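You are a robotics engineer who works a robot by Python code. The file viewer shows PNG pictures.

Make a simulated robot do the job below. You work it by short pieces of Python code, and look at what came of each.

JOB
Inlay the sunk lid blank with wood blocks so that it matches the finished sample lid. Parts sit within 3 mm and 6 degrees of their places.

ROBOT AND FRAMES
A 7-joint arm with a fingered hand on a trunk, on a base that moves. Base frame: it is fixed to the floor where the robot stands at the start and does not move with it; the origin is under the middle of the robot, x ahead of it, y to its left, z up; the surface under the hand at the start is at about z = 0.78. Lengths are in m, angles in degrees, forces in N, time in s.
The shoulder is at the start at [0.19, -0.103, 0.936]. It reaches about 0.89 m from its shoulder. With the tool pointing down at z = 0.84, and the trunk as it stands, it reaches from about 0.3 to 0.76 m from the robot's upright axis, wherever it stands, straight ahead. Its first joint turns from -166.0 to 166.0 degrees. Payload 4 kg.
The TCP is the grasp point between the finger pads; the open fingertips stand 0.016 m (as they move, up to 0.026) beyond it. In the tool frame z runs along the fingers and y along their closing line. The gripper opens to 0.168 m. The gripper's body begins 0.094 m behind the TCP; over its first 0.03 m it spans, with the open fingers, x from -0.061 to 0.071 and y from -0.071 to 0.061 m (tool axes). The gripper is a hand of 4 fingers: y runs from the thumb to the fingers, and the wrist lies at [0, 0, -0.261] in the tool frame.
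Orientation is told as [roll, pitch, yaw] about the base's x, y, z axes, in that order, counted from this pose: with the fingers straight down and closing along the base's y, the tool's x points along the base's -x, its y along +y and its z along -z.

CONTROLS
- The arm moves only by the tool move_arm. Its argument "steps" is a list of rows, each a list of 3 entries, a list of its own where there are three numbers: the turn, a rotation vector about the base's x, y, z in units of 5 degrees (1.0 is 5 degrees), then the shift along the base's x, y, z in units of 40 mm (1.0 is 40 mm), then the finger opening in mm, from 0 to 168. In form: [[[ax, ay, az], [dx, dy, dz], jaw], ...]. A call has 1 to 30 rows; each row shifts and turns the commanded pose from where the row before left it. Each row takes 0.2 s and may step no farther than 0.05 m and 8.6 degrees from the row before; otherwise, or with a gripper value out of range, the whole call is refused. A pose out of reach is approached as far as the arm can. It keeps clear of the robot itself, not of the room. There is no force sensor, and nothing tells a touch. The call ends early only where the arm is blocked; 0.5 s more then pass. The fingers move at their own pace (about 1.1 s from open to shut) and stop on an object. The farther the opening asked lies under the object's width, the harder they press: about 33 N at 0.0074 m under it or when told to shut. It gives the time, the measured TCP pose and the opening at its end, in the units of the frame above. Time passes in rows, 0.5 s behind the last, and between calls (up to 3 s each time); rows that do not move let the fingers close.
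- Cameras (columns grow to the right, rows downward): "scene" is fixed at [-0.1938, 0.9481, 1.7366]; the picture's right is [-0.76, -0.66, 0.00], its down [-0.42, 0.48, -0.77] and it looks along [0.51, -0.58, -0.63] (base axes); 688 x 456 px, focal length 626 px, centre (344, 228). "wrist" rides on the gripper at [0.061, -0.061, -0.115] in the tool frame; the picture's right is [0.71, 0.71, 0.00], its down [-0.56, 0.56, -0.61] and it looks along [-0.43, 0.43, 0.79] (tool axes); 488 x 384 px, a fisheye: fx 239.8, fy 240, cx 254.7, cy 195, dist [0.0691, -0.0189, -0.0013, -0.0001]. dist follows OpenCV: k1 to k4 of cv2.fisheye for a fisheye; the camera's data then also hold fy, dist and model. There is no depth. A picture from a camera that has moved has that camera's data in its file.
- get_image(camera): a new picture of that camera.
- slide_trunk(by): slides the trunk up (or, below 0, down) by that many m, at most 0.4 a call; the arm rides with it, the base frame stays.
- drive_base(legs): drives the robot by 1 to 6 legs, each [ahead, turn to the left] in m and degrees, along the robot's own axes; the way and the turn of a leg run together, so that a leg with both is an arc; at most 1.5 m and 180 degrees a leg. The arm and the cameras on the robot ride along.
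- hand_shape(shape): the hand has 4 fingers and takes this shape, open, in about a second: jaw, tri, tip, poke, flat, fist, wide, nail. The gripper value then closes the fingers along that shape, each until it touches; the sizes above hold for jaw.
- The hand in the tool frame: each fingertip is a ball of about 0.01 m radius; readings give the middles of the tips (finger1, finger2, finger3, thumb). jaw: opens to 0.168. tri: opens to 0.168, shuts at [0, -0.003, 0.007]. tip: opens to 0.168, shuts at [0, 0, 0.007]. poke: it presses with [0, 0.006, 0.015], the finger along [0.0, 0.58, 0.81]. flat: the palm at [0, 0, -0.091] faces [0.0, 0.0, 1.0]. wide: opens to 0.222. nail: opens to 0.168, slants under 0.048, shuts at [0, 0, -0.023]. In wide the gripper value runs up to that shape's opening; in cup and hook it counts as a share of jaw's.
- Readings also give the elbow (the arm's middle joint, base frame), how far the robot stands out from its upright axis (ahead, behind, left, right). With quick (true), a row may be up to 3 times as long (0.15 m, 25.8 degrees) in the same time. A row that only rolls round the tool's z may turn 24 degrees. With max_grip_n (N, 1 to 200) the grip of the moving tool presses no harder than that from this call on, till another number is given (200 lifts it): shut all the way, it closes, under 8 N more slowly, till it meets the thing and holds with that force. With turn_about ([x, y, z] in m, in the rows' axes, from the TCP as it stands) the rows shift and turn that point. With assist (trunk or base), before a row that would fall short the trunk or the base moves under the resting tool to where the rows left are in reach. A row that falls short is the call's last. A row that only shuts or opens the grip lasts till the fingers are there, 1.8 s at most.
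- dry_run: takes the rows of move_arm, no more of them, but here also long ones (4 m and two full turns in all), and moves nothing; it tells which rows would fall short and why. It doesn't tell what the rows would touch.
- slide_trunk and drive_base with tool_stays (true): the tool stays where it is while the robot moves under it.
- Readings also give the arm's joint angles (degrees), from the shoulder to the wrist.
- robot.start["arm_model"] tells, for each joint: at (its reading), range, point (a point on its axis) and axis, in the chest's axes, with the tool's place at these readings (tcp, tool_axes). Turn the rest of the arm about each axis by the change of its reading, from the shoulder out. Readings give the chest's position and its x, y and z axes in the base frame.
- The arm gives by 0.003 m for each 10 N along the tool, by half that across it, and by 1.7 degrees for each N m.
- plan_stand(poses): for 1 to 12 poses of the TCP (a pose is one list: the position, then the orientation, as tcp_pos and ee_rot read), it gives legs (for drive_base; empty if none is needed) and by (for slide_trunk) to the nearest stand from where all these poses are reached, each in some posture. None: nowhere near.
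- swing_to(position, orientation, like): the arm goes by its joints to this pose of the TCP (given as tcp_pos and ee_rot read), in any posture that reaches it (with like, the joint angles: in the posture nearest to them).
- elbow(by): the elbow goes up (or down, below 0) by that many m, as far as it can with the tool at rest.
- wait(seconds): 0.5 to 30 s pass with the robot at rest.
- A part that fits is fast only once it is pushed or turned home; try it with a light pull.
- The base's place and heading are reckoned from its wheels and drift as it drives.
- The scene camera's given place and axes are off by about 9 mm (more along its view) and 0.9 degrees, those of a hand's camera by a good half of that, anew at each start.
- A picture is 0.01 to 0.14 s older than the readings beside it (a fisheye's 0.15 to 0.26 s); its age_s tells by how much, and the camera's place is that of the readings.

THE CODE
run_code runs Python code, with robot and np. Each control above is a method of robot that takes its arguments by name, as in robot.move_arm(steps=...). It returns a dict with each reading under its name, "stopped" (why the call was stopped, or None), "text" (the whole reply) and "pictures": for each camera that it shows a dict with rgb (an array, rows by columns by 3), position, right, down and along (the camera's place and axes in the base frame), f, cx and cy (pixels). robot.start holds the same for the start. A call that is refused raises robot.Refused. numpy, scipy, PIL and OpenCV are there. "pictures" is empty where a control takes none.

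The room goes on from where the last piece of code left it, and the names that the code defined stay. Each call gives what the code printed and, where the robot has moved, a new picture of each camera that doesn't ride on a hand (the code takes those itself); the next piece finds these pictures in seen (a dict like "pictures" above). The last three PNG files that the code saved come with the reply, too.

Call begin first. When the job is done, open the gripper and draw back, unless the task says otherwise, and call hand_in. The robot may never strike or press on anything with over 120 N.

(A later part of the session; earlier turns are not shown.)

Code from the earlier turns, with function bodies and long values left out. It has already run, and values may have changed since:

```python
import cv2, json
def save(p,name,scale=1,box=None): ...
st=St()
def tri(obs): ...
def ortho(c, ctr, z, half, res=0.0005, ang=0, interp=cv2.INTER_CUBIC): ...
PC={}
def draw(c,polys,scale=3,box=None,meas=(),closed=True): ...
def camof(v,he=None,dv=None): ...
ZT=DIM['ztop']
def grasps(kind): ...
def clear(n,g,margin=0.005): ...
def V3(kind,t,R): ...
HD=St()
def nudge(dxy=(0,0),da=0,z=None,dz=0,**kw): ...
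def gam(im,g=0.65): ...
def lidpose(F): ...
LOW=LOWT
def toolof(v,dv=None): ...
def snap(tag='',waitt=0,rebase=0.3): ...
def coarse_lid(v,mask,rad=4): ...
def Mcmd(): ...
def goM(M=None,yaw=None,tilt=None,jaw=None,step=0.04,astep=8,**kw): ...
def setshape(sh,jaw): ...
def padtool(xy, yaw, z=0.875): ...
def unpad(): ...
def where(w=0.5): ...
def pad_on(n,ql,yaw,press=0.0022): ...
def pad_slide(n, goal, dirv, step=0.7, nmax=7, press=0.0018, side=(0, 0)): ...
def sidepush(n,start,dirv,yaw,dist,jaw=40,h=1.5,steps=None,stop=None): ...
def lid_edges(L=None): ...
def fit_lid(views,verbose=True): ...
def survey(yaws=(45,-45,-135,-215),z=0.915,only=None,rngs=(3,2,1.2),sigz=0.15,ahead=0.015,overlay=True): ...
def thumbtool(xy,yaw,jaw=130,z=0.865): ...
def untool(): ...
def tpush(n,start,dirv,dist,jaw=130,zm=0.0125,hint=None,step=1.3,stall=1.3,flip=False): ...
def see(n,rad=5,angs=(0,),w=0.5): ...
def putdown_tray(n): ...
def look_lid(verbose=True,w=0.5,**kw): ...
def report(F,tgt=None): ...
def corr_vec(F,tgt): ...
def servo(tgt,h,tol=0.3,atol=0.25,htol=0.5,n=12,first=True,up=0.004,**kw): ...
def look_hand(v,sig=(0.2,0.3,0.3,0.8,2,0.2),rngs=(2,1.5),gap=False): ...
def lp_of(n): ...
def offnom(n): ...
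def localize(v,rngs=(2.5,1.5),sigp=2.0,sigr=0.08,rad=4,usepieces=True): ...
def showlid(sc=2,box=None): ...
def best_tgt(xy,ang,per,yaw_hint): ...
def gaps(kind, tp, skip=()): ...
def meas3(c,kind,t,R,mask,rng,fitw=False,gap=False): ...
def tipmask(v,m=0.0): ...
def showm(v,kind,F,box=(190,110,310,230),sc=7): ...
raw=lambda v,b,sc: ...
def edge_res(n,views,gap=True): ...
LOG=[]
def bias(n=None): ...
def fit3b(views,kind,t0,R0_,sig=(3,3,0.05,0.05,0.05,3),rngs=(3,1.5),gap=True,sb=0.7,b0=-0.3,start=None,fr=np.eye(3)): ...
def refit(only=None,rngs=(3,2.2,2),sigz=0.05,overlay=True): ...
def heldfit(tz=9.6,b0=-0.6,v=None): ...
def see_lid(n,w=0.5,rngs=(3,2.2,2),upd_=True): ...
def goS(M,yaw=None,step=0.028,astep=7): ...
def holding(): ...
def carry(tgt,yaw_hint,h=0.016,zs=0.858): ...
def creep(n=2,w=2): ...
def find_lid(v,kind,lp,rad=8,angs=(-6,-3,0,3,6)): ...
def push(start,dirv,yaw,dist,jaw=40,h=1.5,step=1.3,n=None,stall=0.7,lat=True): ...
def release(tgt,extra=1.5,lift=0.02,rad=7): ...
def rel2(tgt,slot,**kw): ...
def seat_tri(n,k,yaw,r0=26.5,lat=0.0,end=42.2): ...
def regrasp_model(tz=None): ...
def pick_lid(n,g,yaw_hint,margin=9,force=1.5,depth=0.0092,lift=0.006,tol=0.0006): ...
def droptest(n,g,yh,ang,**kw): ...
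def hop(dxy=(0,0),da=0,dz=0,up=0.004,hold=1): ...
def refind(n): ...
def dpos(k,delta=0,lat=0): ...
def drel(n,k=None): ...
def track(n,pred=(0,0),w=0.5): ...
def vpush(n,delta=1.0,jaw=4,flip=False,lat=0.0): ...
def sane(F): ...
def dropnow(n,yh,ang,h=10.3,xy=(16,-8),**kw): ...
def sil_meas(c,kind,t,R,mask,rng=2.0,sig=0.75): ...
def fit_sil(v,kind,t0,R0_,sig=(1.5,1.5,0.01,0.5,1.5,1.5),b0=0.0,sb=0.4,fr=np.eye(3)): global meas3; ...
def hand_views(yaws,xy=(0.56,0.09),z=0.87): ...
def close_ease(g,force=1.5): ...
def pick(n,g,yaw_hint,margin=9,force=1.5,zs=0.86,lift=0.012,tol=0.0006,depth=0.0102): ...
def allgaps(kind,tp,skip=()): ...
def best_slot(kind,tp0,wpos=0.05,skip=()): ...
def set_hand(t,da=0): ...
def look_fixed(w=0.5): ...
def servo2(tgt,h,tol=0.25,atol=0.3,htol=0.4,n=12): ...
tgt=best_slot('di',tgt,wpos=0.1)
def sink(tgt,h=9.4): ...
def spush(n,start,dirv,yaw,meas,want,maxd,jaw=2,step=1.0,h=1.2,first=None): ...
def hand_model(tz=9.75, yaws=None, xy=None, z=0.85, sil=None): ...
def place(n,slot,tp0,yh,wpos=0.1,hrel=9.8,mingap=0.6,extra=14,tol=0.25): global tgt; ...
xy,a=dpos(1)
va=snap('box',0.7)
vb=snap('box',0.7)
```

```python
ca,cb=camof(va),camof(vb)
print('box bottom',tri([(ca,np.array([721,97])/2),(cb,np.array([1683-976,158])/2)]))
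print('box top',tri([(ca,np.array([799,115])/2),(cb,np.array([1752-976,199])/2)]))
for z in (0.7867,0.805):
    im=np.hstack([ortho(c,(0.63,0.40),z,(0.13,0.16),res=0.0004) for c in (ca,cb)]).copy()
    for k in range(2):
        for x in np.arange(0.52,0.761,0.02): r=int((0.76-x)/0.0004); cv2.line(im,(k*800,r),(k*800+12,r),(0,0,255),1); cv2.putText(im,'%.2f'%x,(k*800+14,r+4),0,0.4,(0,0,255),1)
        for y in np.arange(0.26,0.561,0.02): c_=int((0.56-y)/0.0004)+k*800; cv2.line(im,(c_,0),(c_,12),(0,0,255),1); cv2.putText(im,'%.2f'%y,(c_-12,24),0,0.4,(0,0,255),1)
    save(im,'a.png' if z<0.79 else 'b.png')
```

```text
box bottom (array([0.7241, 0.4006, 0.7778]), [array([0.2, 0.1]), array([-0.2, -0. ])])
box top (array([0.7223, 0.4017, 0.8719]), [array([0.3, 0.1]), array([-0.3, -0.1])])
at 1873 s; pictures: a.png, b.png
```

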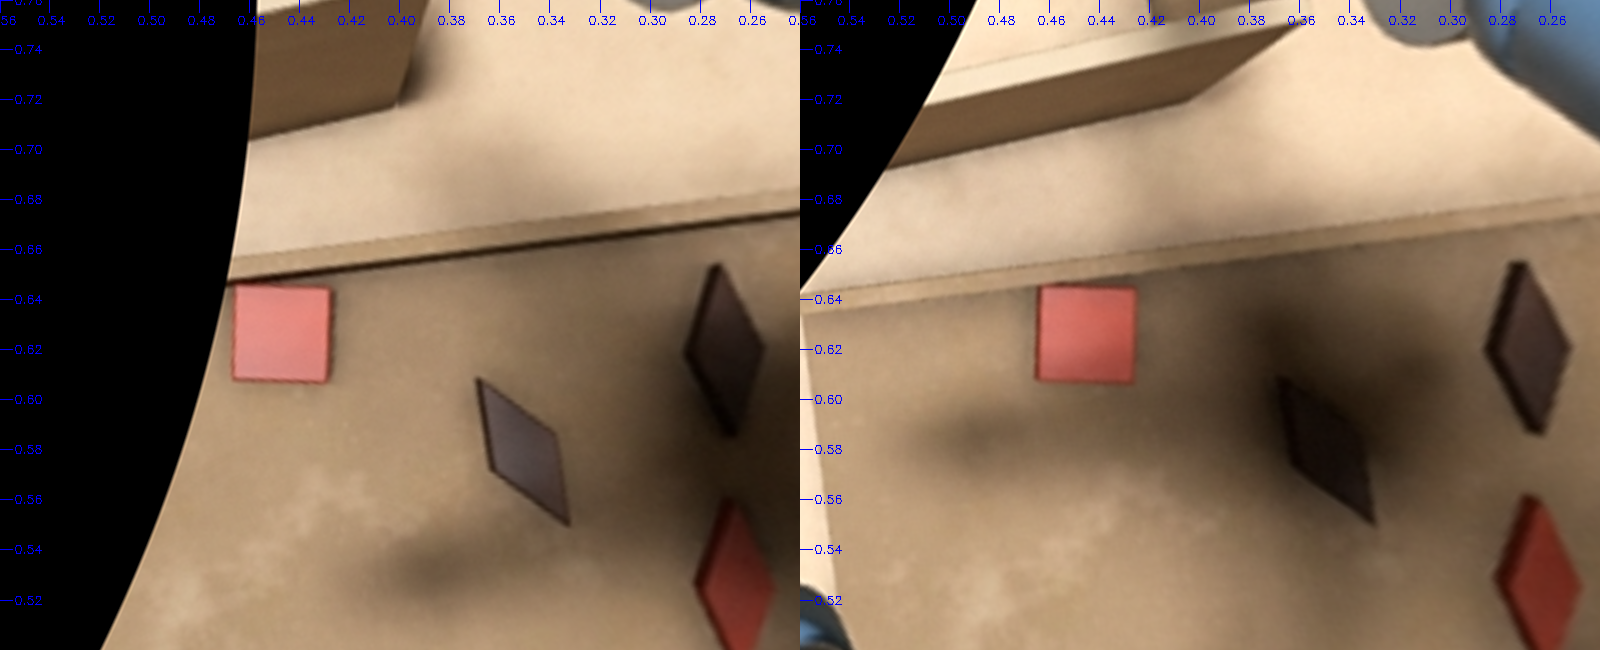

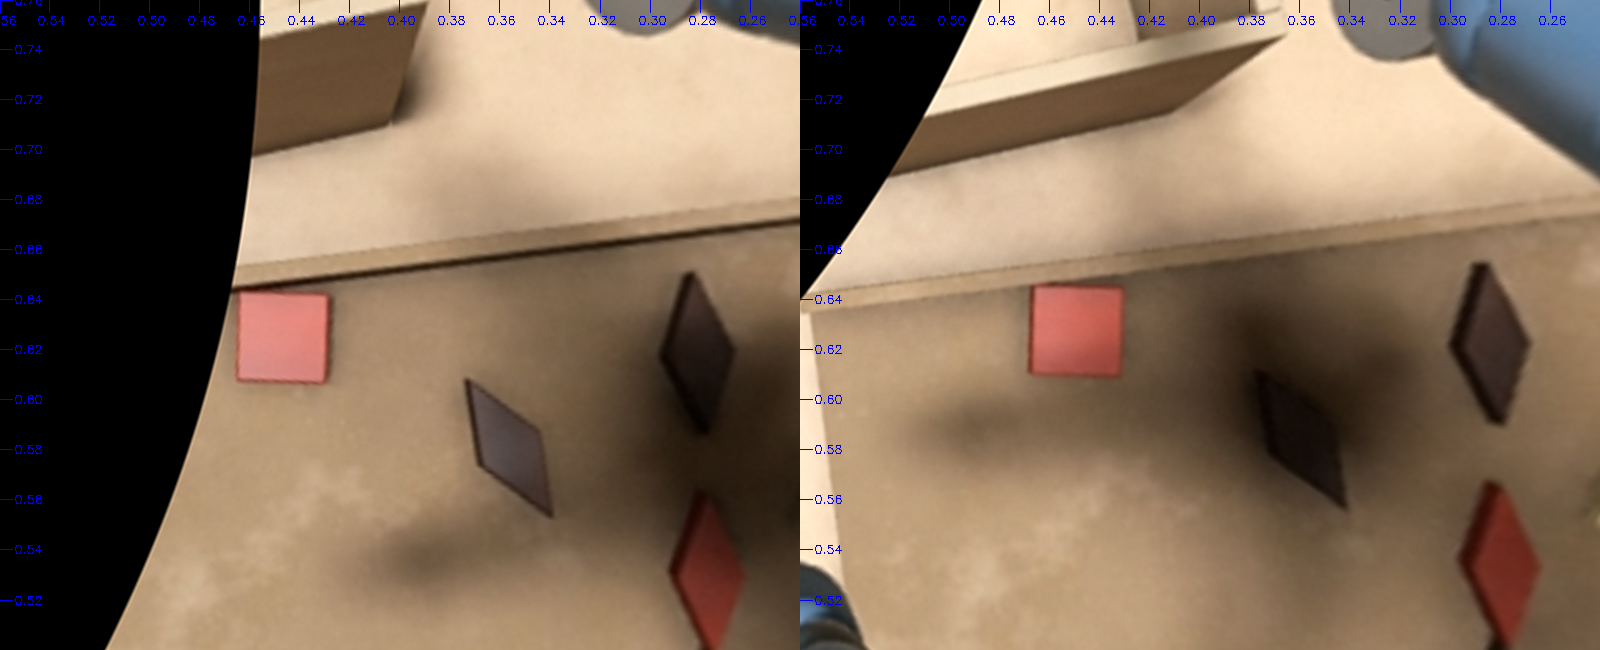

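```python
goM([0.56,0.33,0.95],6,jaw=35)
ok=pick('d2',grasps('di')[2],6,margin=9,zs=0.88,depth=0.0105)
if ok:
    goS(Mcmd()+[-0.02,-0.01,0.03]); hand_model(yaws=(6,-30),xy=(0.47,0.19),z=0.845)
```

```text
tray dx [ 3.25  1.65  0.14  0.   -0.    2.8 ] sd [0.17 0.19 0.34 0.05 0.05 0.16] n 25 res 0.10 | err [2.89 1.  ] 2.85 depth -7.19 cmd -7.19
tray dx [ 0.3  -0.21  0.09  0.   -0.    0.08] sd [0.17 0.21 0.33 0.05 0.05 0.16] n 25 res 0.14 | err [-0.29  0.18] -0.07 depth 6.31 cmd 6.34
w [23.7]
tray dx [-0.02 -0.72 -0.21  0.   -0.    0.07] sd [0.19 0.24 0.34 0.05 0.05 0.17] n 20 res 0.09 | err [-0.8  -0.02] 0.12 depth 8.94 cmd 9.71
closed w 23.7 f2 [-0.4 21.3  6.9] th [  0.  -20.9   6.5] side [118.3  -0.1  -7.9] z 0.8069 0.805
in hand [ 0.81  0.1  10.16]
lifted dx [-0.01  0.12 -0.1  -0.14  0.17  0.06] sd [0.12 0.11 0.23 0.73 0.77 0.13] n 20 res 0.09
lifted w 23.1 f2 [-0.4 21.3  6.9] th [  0.  -20.9   6.5] side [118.3  -0.1  -7.9] z 0.8158 0.8167
OK
  6 edge [0.76 0.27 9.75] [ 0.01 -0.92 -0.58] b -0.28 res 0.07 n 20 sd [0.14 0.09 0.29]
  6 sil [0.76 0.31 9.75] [-0.01 -0.38 -0.35] b -0.36 res 0.06 n 24 sd [0.17 0.13 0.26]
  -30 edge [1.07 0.23 9.75] [-0.13  0.96 -0.24] b -0.32 res 0.14 n 21 sd [0.12 0.07 0.26]
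  -30 sil [1.12 0.12 9.75] [ 0.01  0.63 -0.15] b -0.37 res 0.07 n 27 sd [0.12 0.08 0.24]
hand [ 0.96  0.22  9.75 -0.31]
at 1896 s; pictures: scene, a.png, b.png
```

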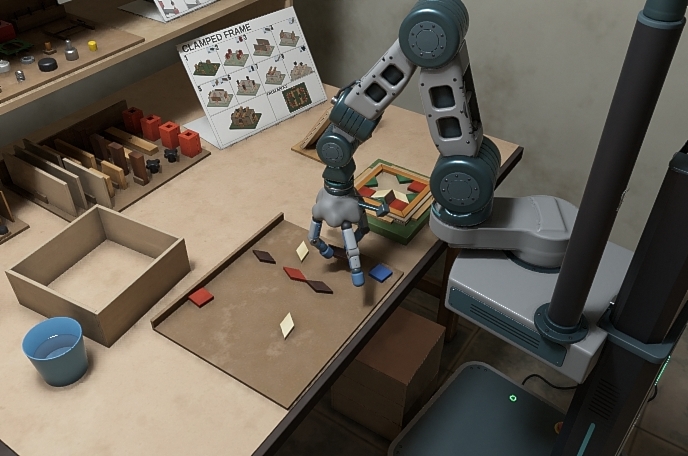

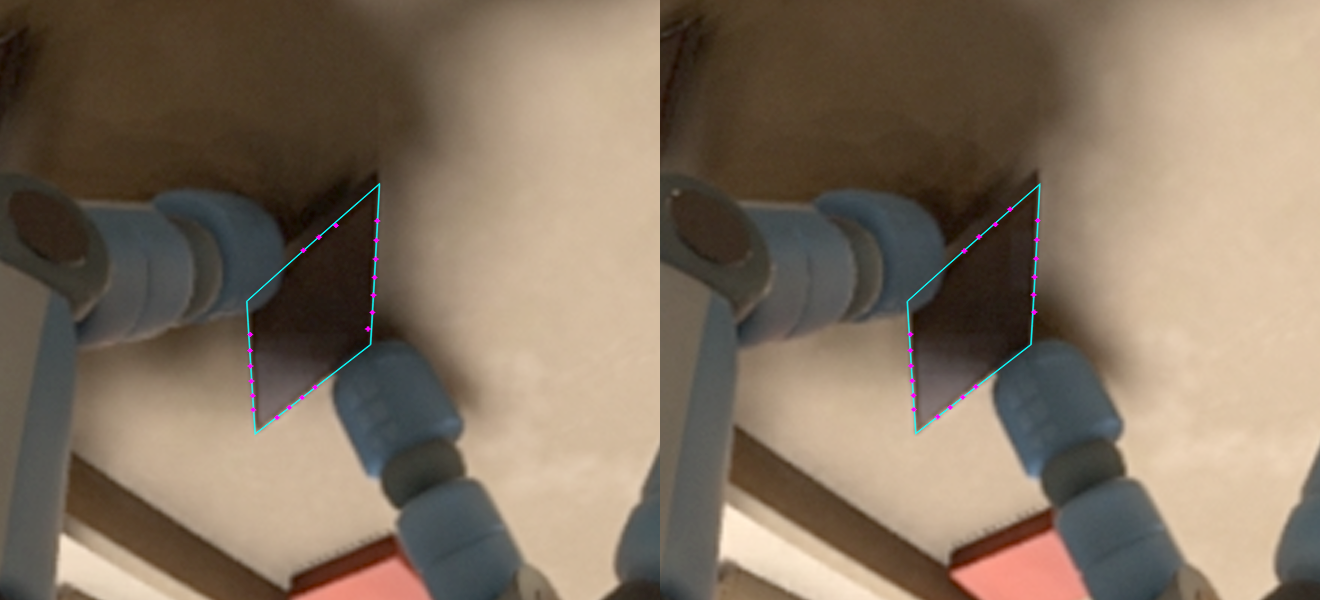

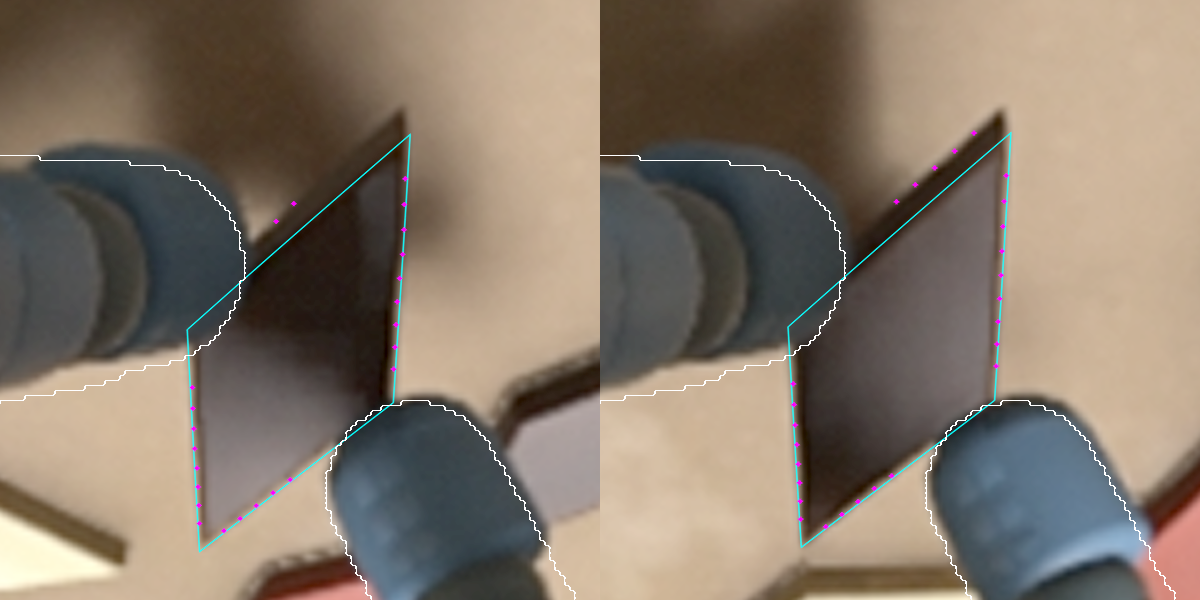

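```python
set_hand((0.81,0.37,10.05)); xy,a=dpos(4)
if place('d2','D4',np.r_[xy+[1.5,0],a],6.7,hrel=9.7,tol=0.3): survey()
```

```text
slot [ -30.37  -13.56 -159.03] moved [ 0.52 -0.17 -1.53] {'s3': 3.23, 'q4': 1.11, 'tA': 1.41, 'c2': 1.18, 'd4': 1.77, 'c3': 1.94}
yaw 5.4 [-13.8, 45.1, 15.3, 136.1, 0.2, 28.5, -126.5] 0.0231
  err [ 0.78  0.28 -0.14] nail 16.0 bot 15.5 tilt [0.3 0.2] | loc n30 r0.19 [1.3 0.5 0.4] | fit [ 0.3  0.5 -0.  -0.   0.2  0.8] n16 r0.09 w 23.1
  err [-0.11 -0.07 -0.16] nail 10.8 bot 10.2 tilt [0.3 0.2] | loc n29 r0.18 [ 0.8  0.4 -0.1] | fit [ 0.1  0.4 -0.  -0.   0.4  0.6] n17 r0.08 w 23.1
  err [-0.04 -0.05 -0.16] nail 10.4 bot 9.8 tilt [0.3 0.2] | loc n29 r0.18 [0.8 0.4 0.4] | fit [ 0.1  0.4 -0.  -0.   0.3  0.6] n17 r0.09 w 23.0
  err [-0.03 -0.03 -0.17] nail 10.3 bot 9.7 tilt [0.3 0.2] | loc n29 r0.18 [0.8 0.5 0.8] | fit [ 0.2  0.4 -0.  -0.   0.3  0.7] n16 r0.07 w 23.0
  err [-0.01 -0.09 -0.16] nail 10.2 bot 9.6 tilt [0.3 0.2] | loc n29 r0.17 [0.8 0.4 1.1] | fit [ 0.2  0.5 -0.  -0.   0.1  0.6] n16 r0.14 w 23.6
{'s3': 3.18, 'q4': 1.01, 'tA': 1.38, 'c2': 1.35, 'd4': 1.94, 'c3': 2.11}
w 23.599999999999998 -> 38.5
dropped [ -30.6   -13.71 -156.27] b -1.30 res 0.13 n 28 [ 1.1 -0.1  1. ]
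placed [ -30.84  -13.77 -156.29] b -1.11 res 0.10 n 25
land-held [-0.456  -0.1117  2.8985]
lid offset [-0.59  0.55  0.01] sd [0.06 0.06 0.04] n 264
s4 [  0.43 -73.     0.13] b -0.08 sd [0.15 0.04 0.06] n 112 res 0.21 off [ 0.43 -0.13  0.13  0.45]
s1 [  -0.51   73.39 -179.95] b -0.15 sd [0.13 0.04 0.05] n 110 res 0.13 off [-0.51  0.52  0.05  0.73]
s2 [73.26  0.39 89.98] b -0.22 sd [0.04 0.14 0.06] n 112 res 0.17 off [ 0.39  0.39 -0.02  0.55]
s3 [-72.99   0.08 -89.95] b -0.22 sd [0.04 0.13 0.05] n 111 res 0.18 off [-0.12  0.08  0.05  0.14]
q1 [46.61 46.72  0.12] b -0.61 sd [0.05 0.04 0.2 ] n 128 res 0.15 off [0.74 0.85 0.12 1.13]
q3 [-46.47  46.73 -89.98] b -0.77 sd [0.04 0.05 0.19] n 128 res 0.16 off [-0.6   0.86  0.02  1.05]
q4 [-46.4  -46.58   0.11] b -0.59 sd [0.05 0.05 0.2 ] n 128 res 0.19 off [-0.53 -0.71  0.11  0.89]
tD [56.48 -0.05 90.  ] b -0.51 sd [0.05 0.09 0.23] n 96 res 0.23 off [ 0.56 -0.05 -0.    0.57]
tA [-56.16  -0.64 -89.9 ] b -0.60 sd [0.05 0.07 0.23] n 95 res 0.13 off [-0.24 -0.64  0.1   0.69]
tB [   0.23   56.62 -179.81] b -0.74 sd [0.06 0.04 0.2 ] n 96 res 0.08 off [0.23 0.71 0.19 0.74]
c2 [-33.83  14.11 -23.87] b -0.26 sd [0.07 0.04 0.12] n 112 res 0.10 off [-1.39  0.67 -1.37  1.54]
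tC [  0.29 -56.28  -0.08] b -0.50 sd [0.1  0.06 0.27] n 96 res 0.18 off [ 0.29 -0.36 -0.08  0.47]
d4 [-14.66  32.64 111.06] b -0.94 sd [0.05 0.08 0.14] n 112 res 0.12 off [-1.23  0.2  -1.44  1.24]
c3 [12.19 32.16 67.05] b -0.17 sd [0.04 0.08 0.12] n 112 res 0.11 off [-1.24 -0.27 -0.45  1.27]
d2 [ -30.65  -13.85 -156.19] b -0.76 sd [0.09 0.06 0.15] n 110 res 0.24 off [ 1.79 -0.41  1.31  1.83]
at 1925 s; pictures: scene, a.png, s.png
```

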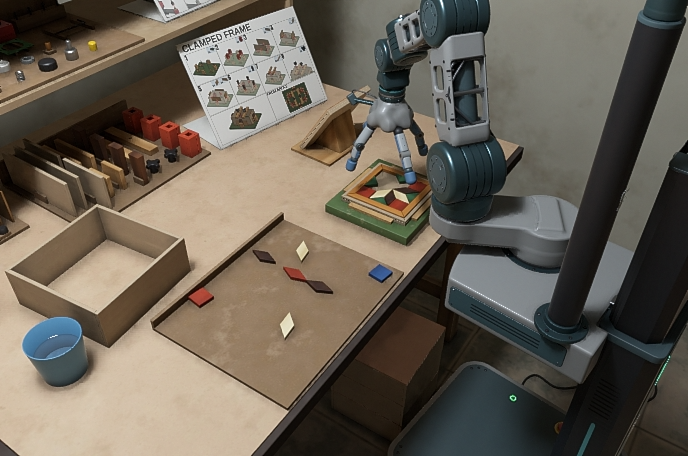

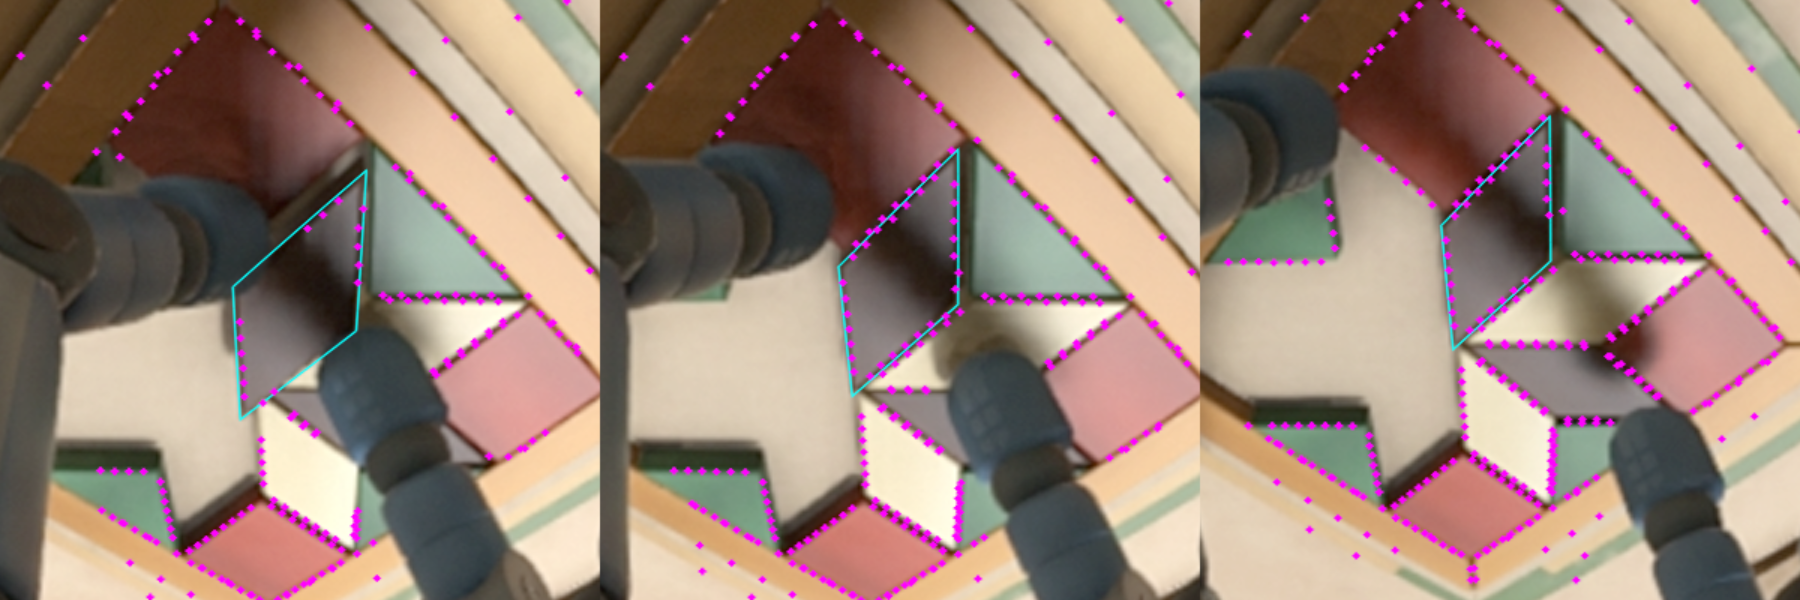

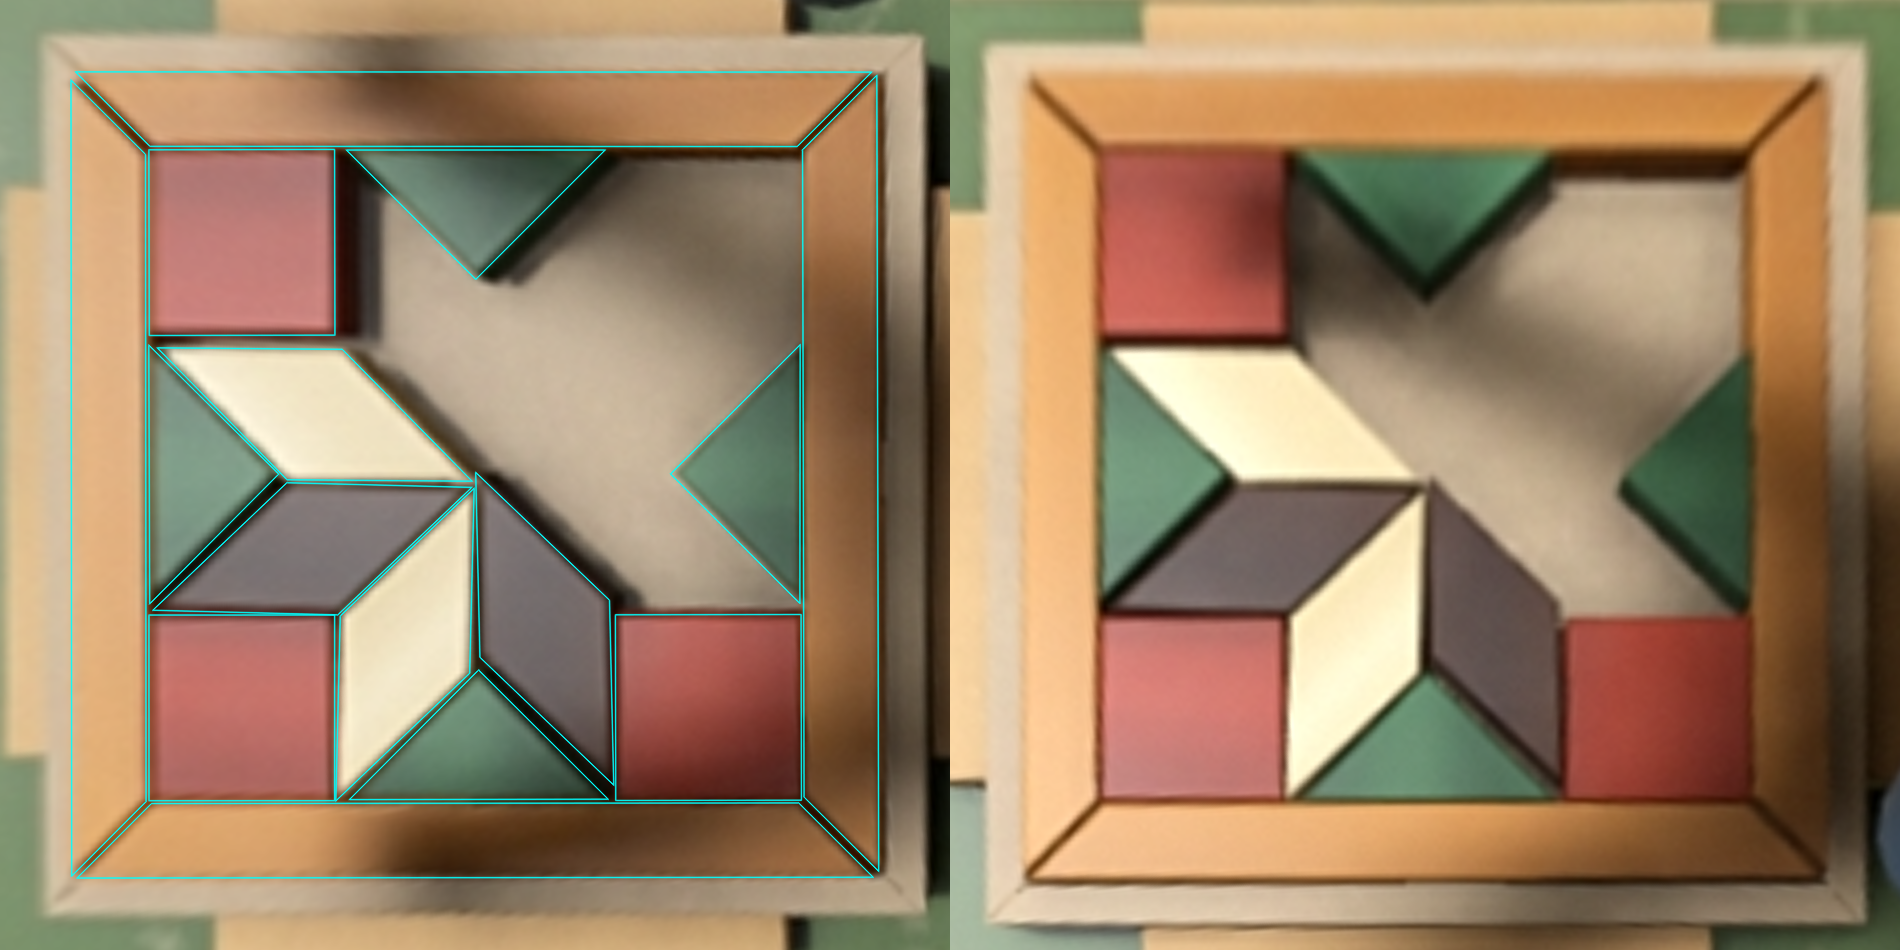

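```python
spush('d2',(-3.5,-22),(-1,0.2),-38.4,(-1,1),2.3,7.5,first=3); survey(only=['d2','tA','c2','q4','d4','c3'])
```

```text
s 0.0 M [0.6 0.2] h 1.1 piece [ 0.43  0.2  -0.22] n 20 res 0.14
  s 3.0 M [-2.5  0.9] h 1.1 piece [ 0.29  0.15 -0.34] n 21 res 0.16
  s 4.0 M [-3.1  1.8] h 1.1 piece [-0.54  0.94 -1.98] n 20 res 0.10
  s 5.0 M [-4.4  2. ] h 1.0 piece [-1.82  1.11 -1.84] n 20 res 0.10
final [ -32.74  -12.68 -157.17] [-0.31  0.76  0.33  0.82]
lid offset [-0.62  0.56  0.02] sd [0.06 0.06 0.04] n 264
q4 [-46.45 -46.52   0.07] b -0.53 sd [0.05 0.05 0.21] n 128 res 0.24 off [-0.58 -0.65  0.07  0.87]
tA [-56.3   -0.33 -89.87] b -0.69 sd [0.04 0.06 0.21] n 96 res 0.09 off [-0.39 -0.33  0.13  0.51]
c2 [-33.86  14.3  -23.59] b -0.27 sd [0.07 0.04 0.12] n 112 res 0.11 off [-1.42  0.86 -1.09  1.66]
d4 [-14.77  33.1  111.11] b -0.89 sd [0.05 0.08 0.13] n 112 res 0.11 off [-1.34  0.66 -1.39  1.49]
c3 [12.18 32.3  66.74] b -0.15 sd [0.04 0.07 0.12] n 112 res 0.11 off [-1.26 -0.14 -0.76  1.27]
d2 [ -32.66  -12.63 -157.23] b -0.94 sd [0.08 0.06 0.16] n 112 res 0.19 off [-0.22  0.81  0.27  0.84]
at 1954 s; pictures: scene, a.png, s.png
```

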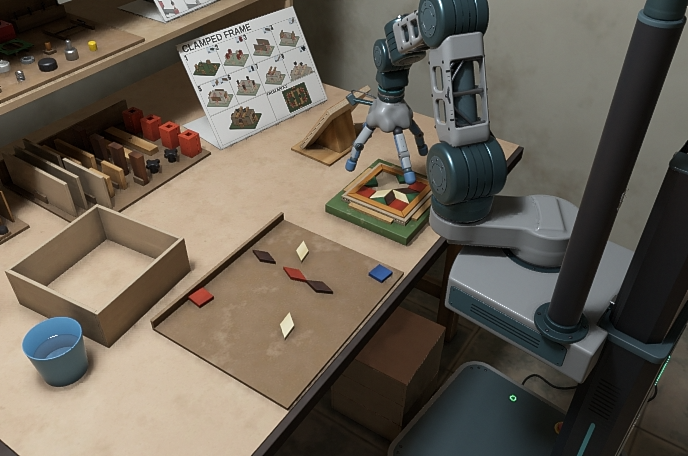

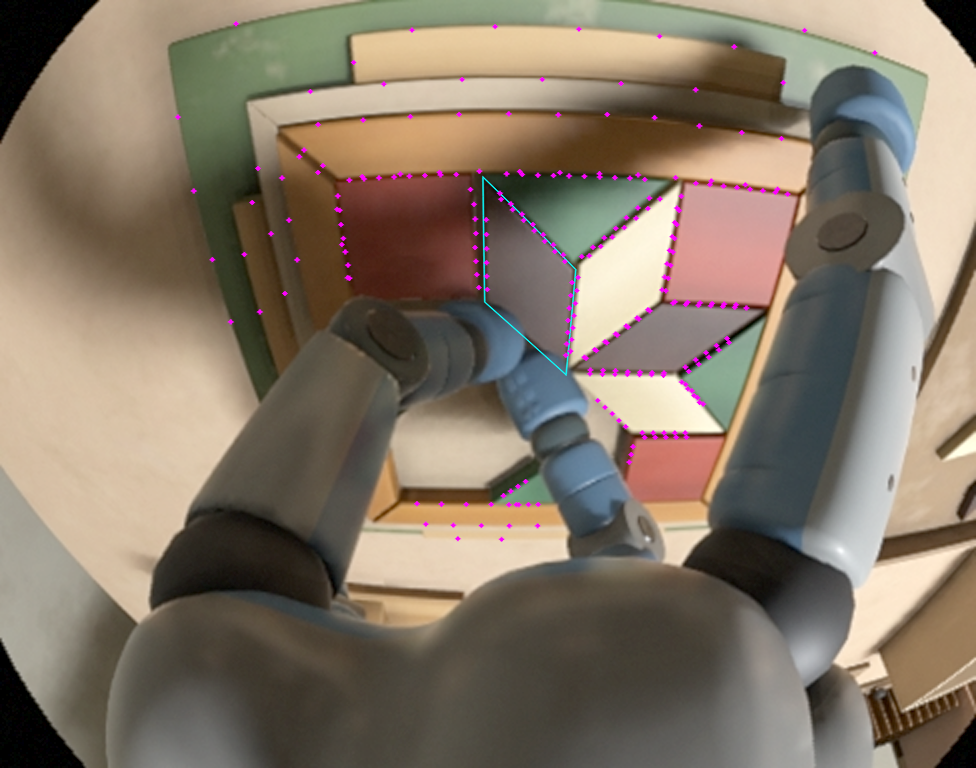

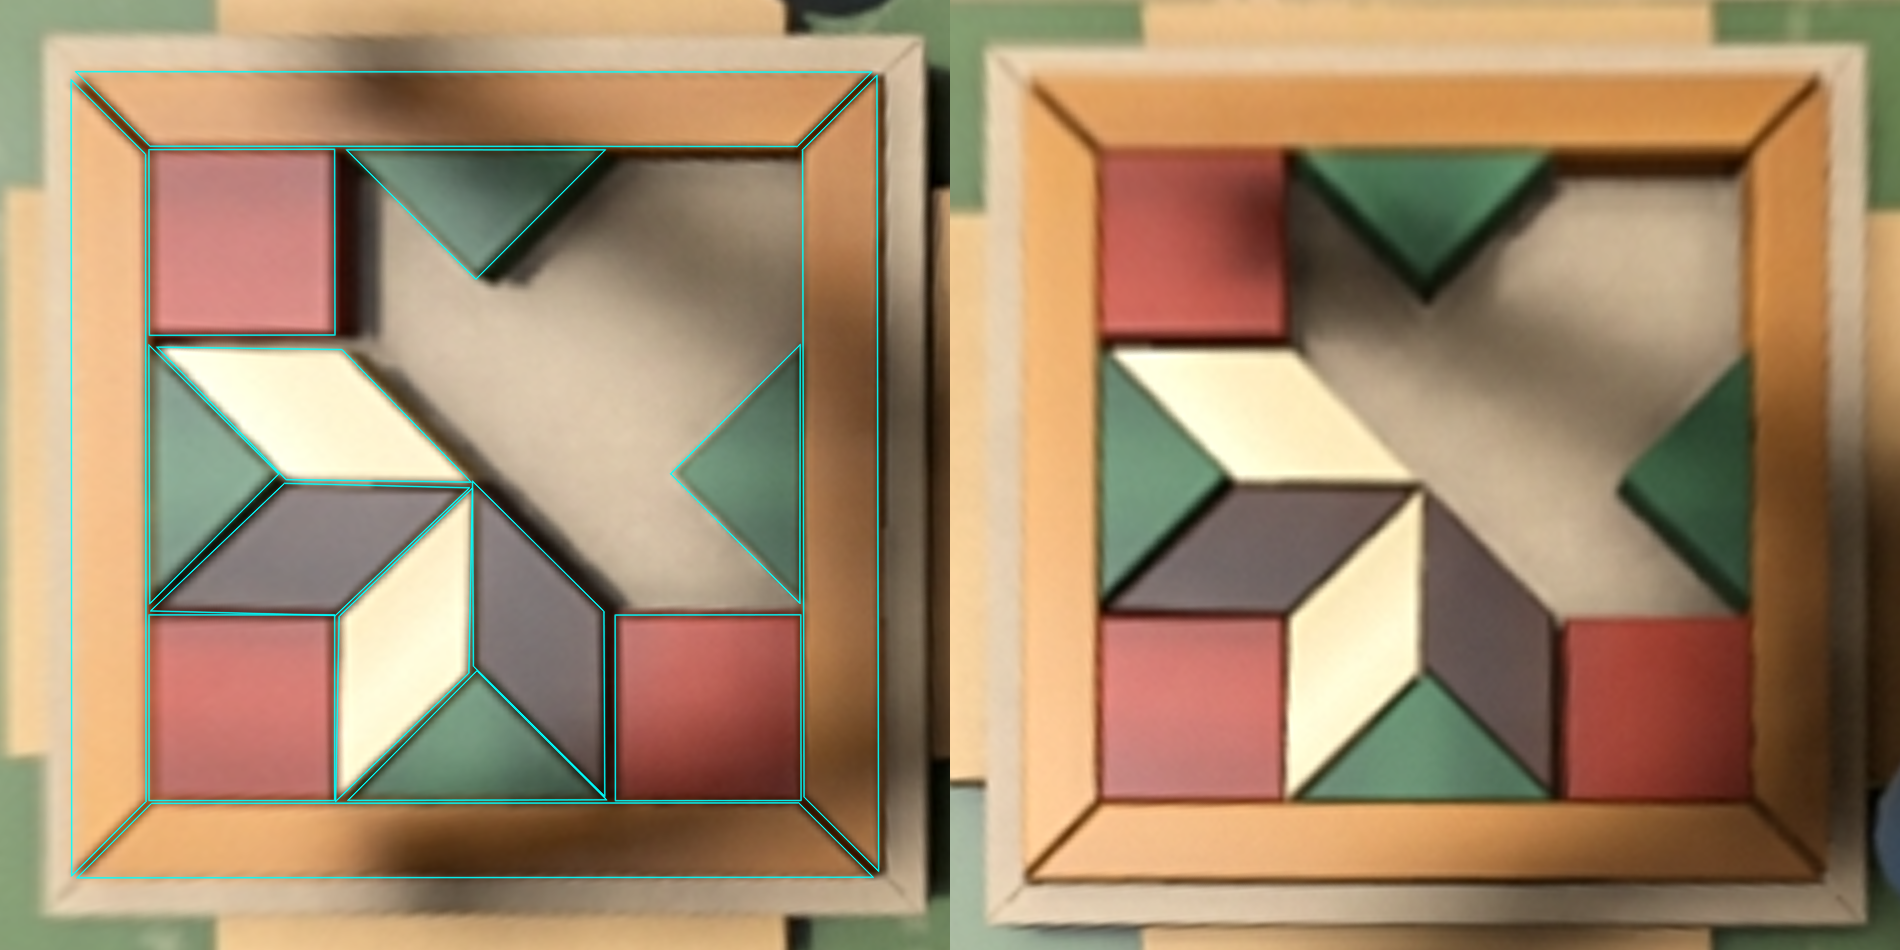

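```python
HD.n='q2'; HD.kind='sq'; HD.held=False
goM([0.56,0.30,0.90],-88,jaw=2); goM([0.609,0.481,0.90]); goM([0.609,0.481,ZT+LOW+0.016],step=0.015); F=see('q2'); v=HD.v
a=gam(cv2.resize(v['rgb'],None,fx=2,fy=2)); p,R=toolof(v); print(p+R@st.m); save(a,'a.png')
```

```text
q2 [631.  447.6 -90.9] dx [3.75 0.17 0.01 0.   0.   1.07] sd [0.34 0.28 0.3  0.05 0.05 1.21] n 10 res 0.15
[0.6094 0.4813 0.8242]
at 1961 s; pictures: scene, a.png
```

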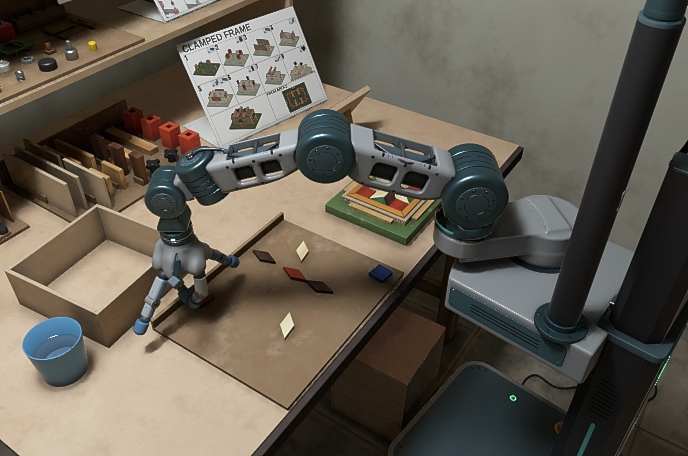

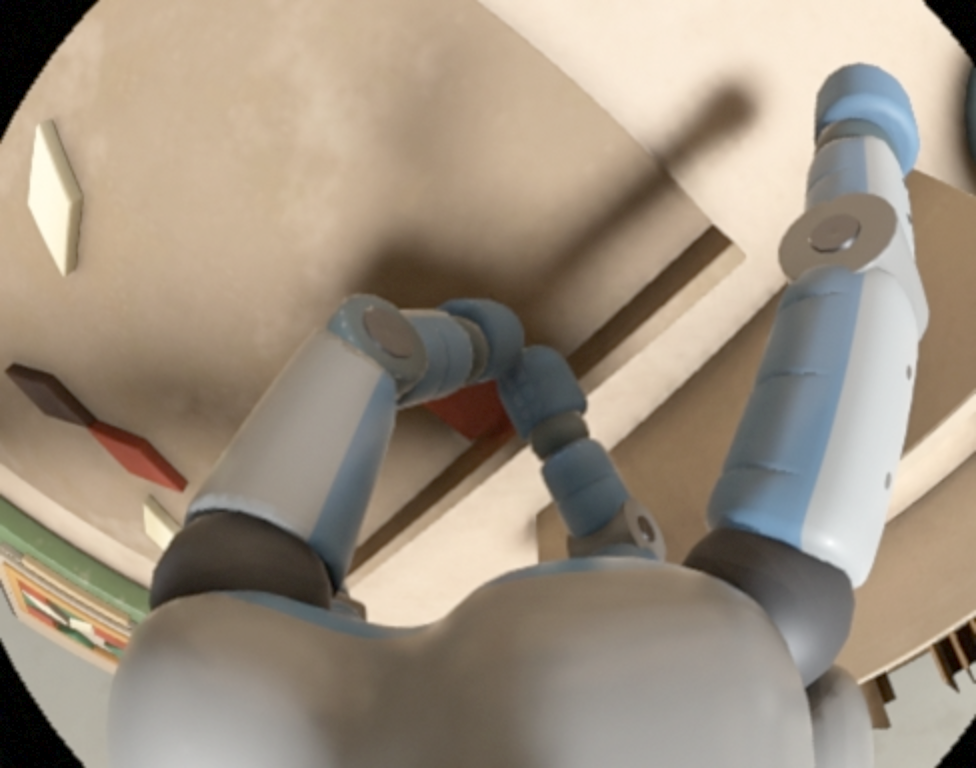

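```python
nudge((0.001,0),z=ZT-0.0075+LOW,step=0.006); print(st.r['tcp_pos'],st.p,st.r['ee_rot'])
nudge((0.004,-0.036),step=0.004); print(st.r['tcp_pos'],st.p,st.r['ee_rot'])
v=snap('x',0.5); save(gam(cv2.resize(v['rgb'],None,fx=2,fy=2)),'a.png')
```

```text
[0.6107, 0.4803, 0.8071] [0.6102 0.4812 0.8073] [-0.1, 0.1, -88.0]
[0.6143, 0.4463, 0.808] [0.6142 0.4452 0.8073] [0.0, 0.3, -88.1]
at 1965 s; pictures: scene, a.png
```

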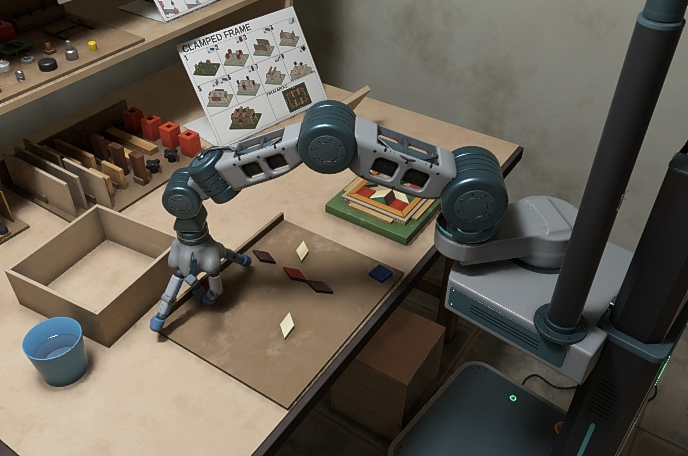

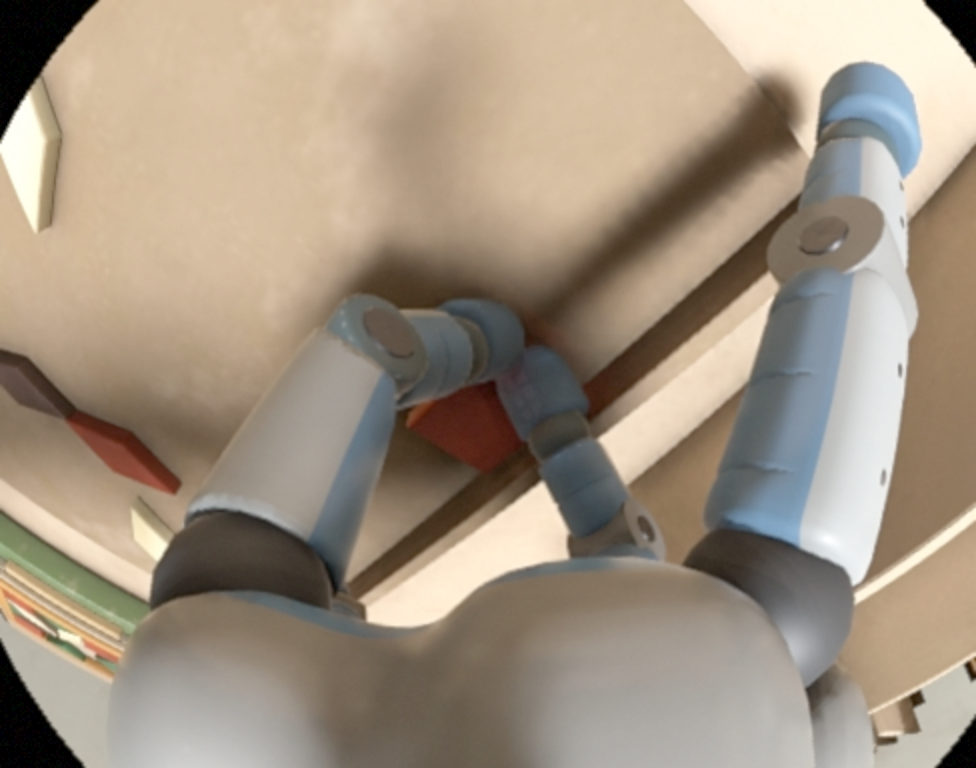

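```python
nudge((0.004,-0.052),step=0.004); print(st.r['tcp_pos'],st.p,st.r['ee_rot'])
nudge((-0.002,0.004)); nudge(dz=0.03,step=0.01); goM([0.60,0.37,0.86],jaw=120)
PC['q2'][1]=np.array([0.635,0.365,-85.]); F=see('q2',rad=9,angs=(-10,-5,0,5,10,15,20)); v=HD.v
save(gam(draw(camof(v),[V3('sq',F['t'],F['R'])],2)),'a.png')
for g in grasps('sq')[:2]: print(clear('q2',g))
```

```text
[0.62, 0.3938, 0.8067] [0.6182 0.3936 0.8074] [-0.1, 0.3, -88.1]
q2 [637.6 366.6 -78.3] dx [ 2.61  1.63 -0.17  0.01  0.01  6.71] sd [0.14 0.09 0.25 0.05 0.05 0.25] n 32 res 0.06
([(np.float64(40.1), 'd1'), (np.float64(102.9), 'd1')], [[0.759, 0.392], [0.516, 0.341]])
([(np.float64(87.8), 'd1'), (np.float64(64.7), 'd1')], [[0.612, 0.488], [0.663, 0.245]])
at 1972 s; pictures: scene, a.png
```

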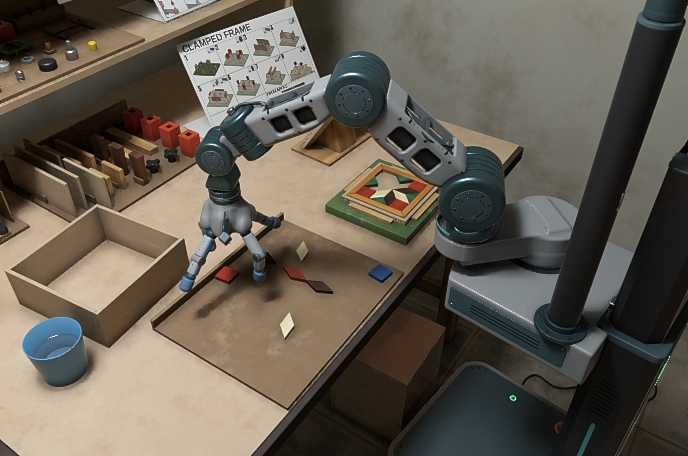

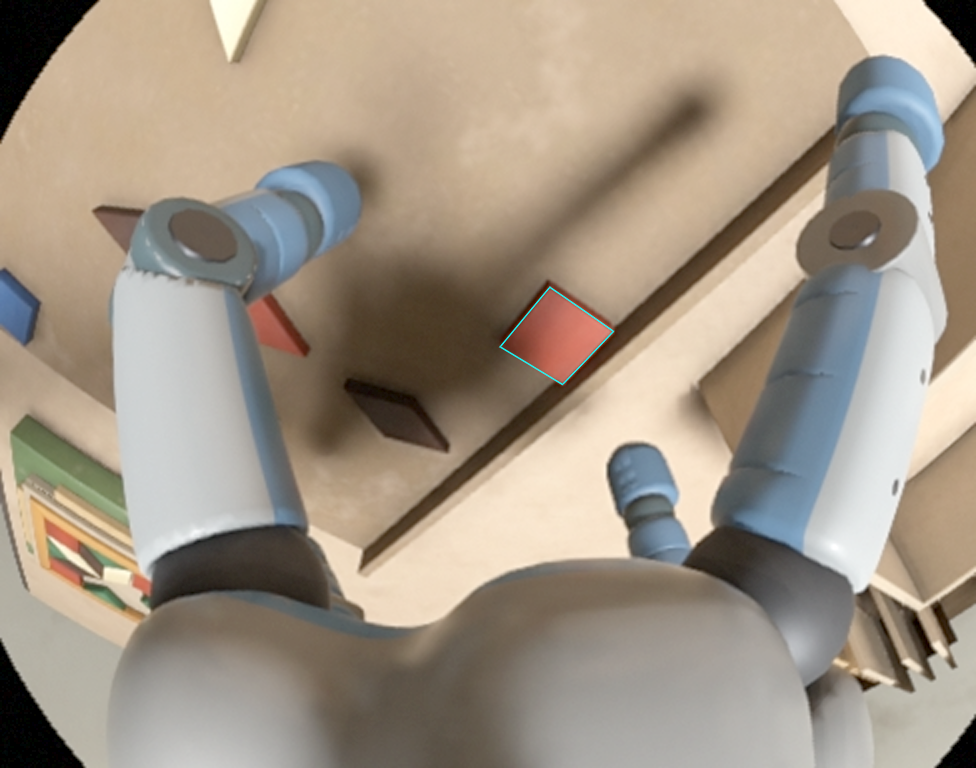

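```python
goM([0.621,0.399,0.86],jaw=2); nudge(z=ZT-0.0075+LOW,step=0.008); nudge((0.002,-0.025),step=0.004); print(st.r['tcp_pos'],st.p,st.r['ee_rot'])
nudge((-0.002,0.004)); nudge(dz=0.03,step=0.01); goM([0.60,0.36,0.86],jaw=120)
PC['q2'][1]=np.array([0.640,0.347,-80.]); F=see('q2',rad=7,angs=(-10,-5,0,5,10,15,20)); v=HD.v; F1=see('d1')
save(gam(draw(camof(v),[V3('sq',F['t'],F['R']),V3('di',F1['t'],F1['R'])],2)),'a.png')
for g in grasps('sq')[:1]: print(clear('q2',g))
```

```text
[0.6228, 0.3743, 0.8087] [0.623  0.374  0.8073] [0.0, 0.1, -88.0]
q2 [639.3 350.4 -79.9] dx [-0.68  3.39 -0.11  0.01  0.    0.07] sd [0.14 0.1  0.25 0.05 0.05 0.26] n 32 res 0.07
d1 [ 619.4  272.1 -174.4] dx [-1.64 -0.91 -0.19  0.01  0.    0.39] sd [0.22 0.23 0.29 0.05 0.05 0.27] n 28 res 0.08
([(np.float64(25.8), 'd1'), (np.float64(88.5), 'd1')], [[0.761, 0.372], [0.517, 0.329]])
at 1981 s; pictures: scene, a.png
```

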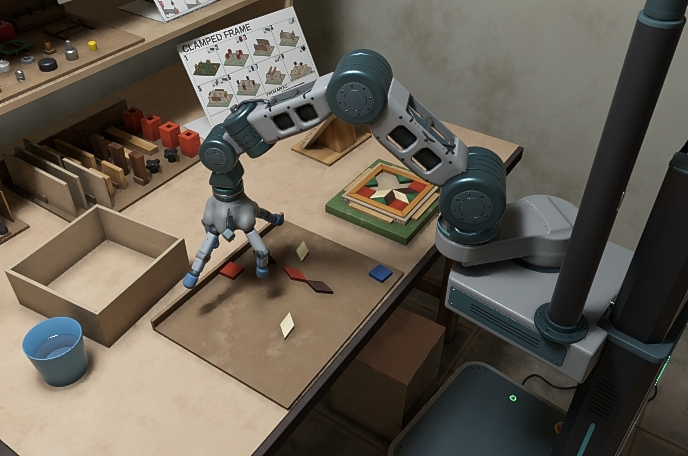

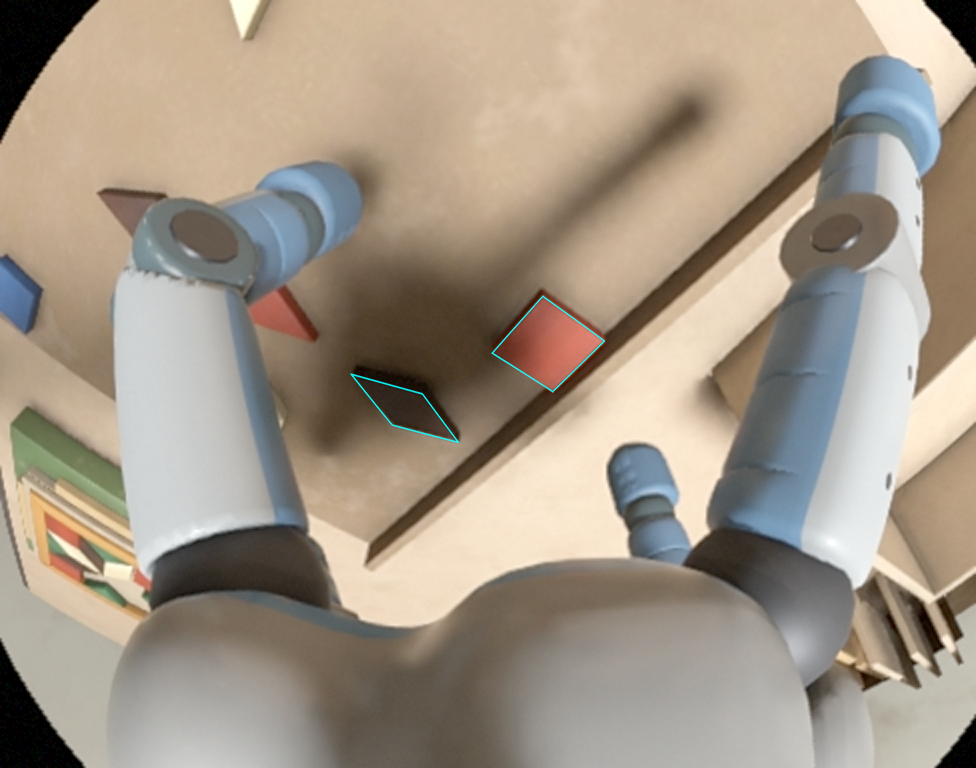

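```python
goM([0.57,0.33,0.91]); goM([0.57,0.33,0.91],10,jaw=46)
ok=pick('q2',grasps('sq')[2],10,margin=9,zs=0.91,depth=0.0102)
if ok: creep(1,2)
```

```text
tray dx [-0.55  0.8  -0.65  0.01  0.   -0.35] sd [0.1  0.16 0.27 0.05 0.05 0.29] n 27 res 0.10 | err [-0.21  1.15] -0.08 depth -8.18 cmd -7.31
tray dx [-0.08 -0.95 -0.09  0.01  0.   -0.04] sd [0.11 0.16 0.26 0.05 0.05 0.34] n 26 res 0.22 | err [ 0.11 -0.98] -0.12 depth 6.33 cmd 6.46
tray dx [-0.33 -1.47 -0.18  0.01  0.01  0.08] sd [0.11 0.16 0.26 0.05 0.05 0.32] n 27 res 0.25 | err [-0.5  -0.47] -0.0 depth 6.28 cmd 6.46
tray dx [ 0.4  -0.92  0.55  0.02 -0.   -0.17] sd [0.11 0.17 0.26 0.05 0.05 0.31] n 27 res 0.24 | err [ 0.36 -0.04] -0.26 depth 6.40 cmd 6.10
w [36.3 35.5]
tray dx [-0.07  0.66 -0.75  0.    0.01 -0.36] sd [0.11 0.2  0.27 0.05 0.05 0.35] n 21 res 0.13 | err [-0.09  1.14] -0.44 depth 8.57 cmd 9.56
closed w 35.5 f2 [-0.1 28.2  7.5] th [  0.1 -26.1   5.6] side [120.1  -0.1  -9. ] z 0.806 0.8052
in hand [-0.11  1.13 10.54]
lifted dx [-0.06  0.03 -0.15  0.61  0.33  0.13] sd [0.12 0.15 0.24 0.55 0.64 0.19] n 18 res 0.57
lifted w 35.5 f2 [-0.3 28.5  6.4] th [  0.  -24.1   5.2] side [121.3   0.4  -8.1] z 0.8175 0.8173
CHECK
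at 1999 s; pictures: scene, a.png
```

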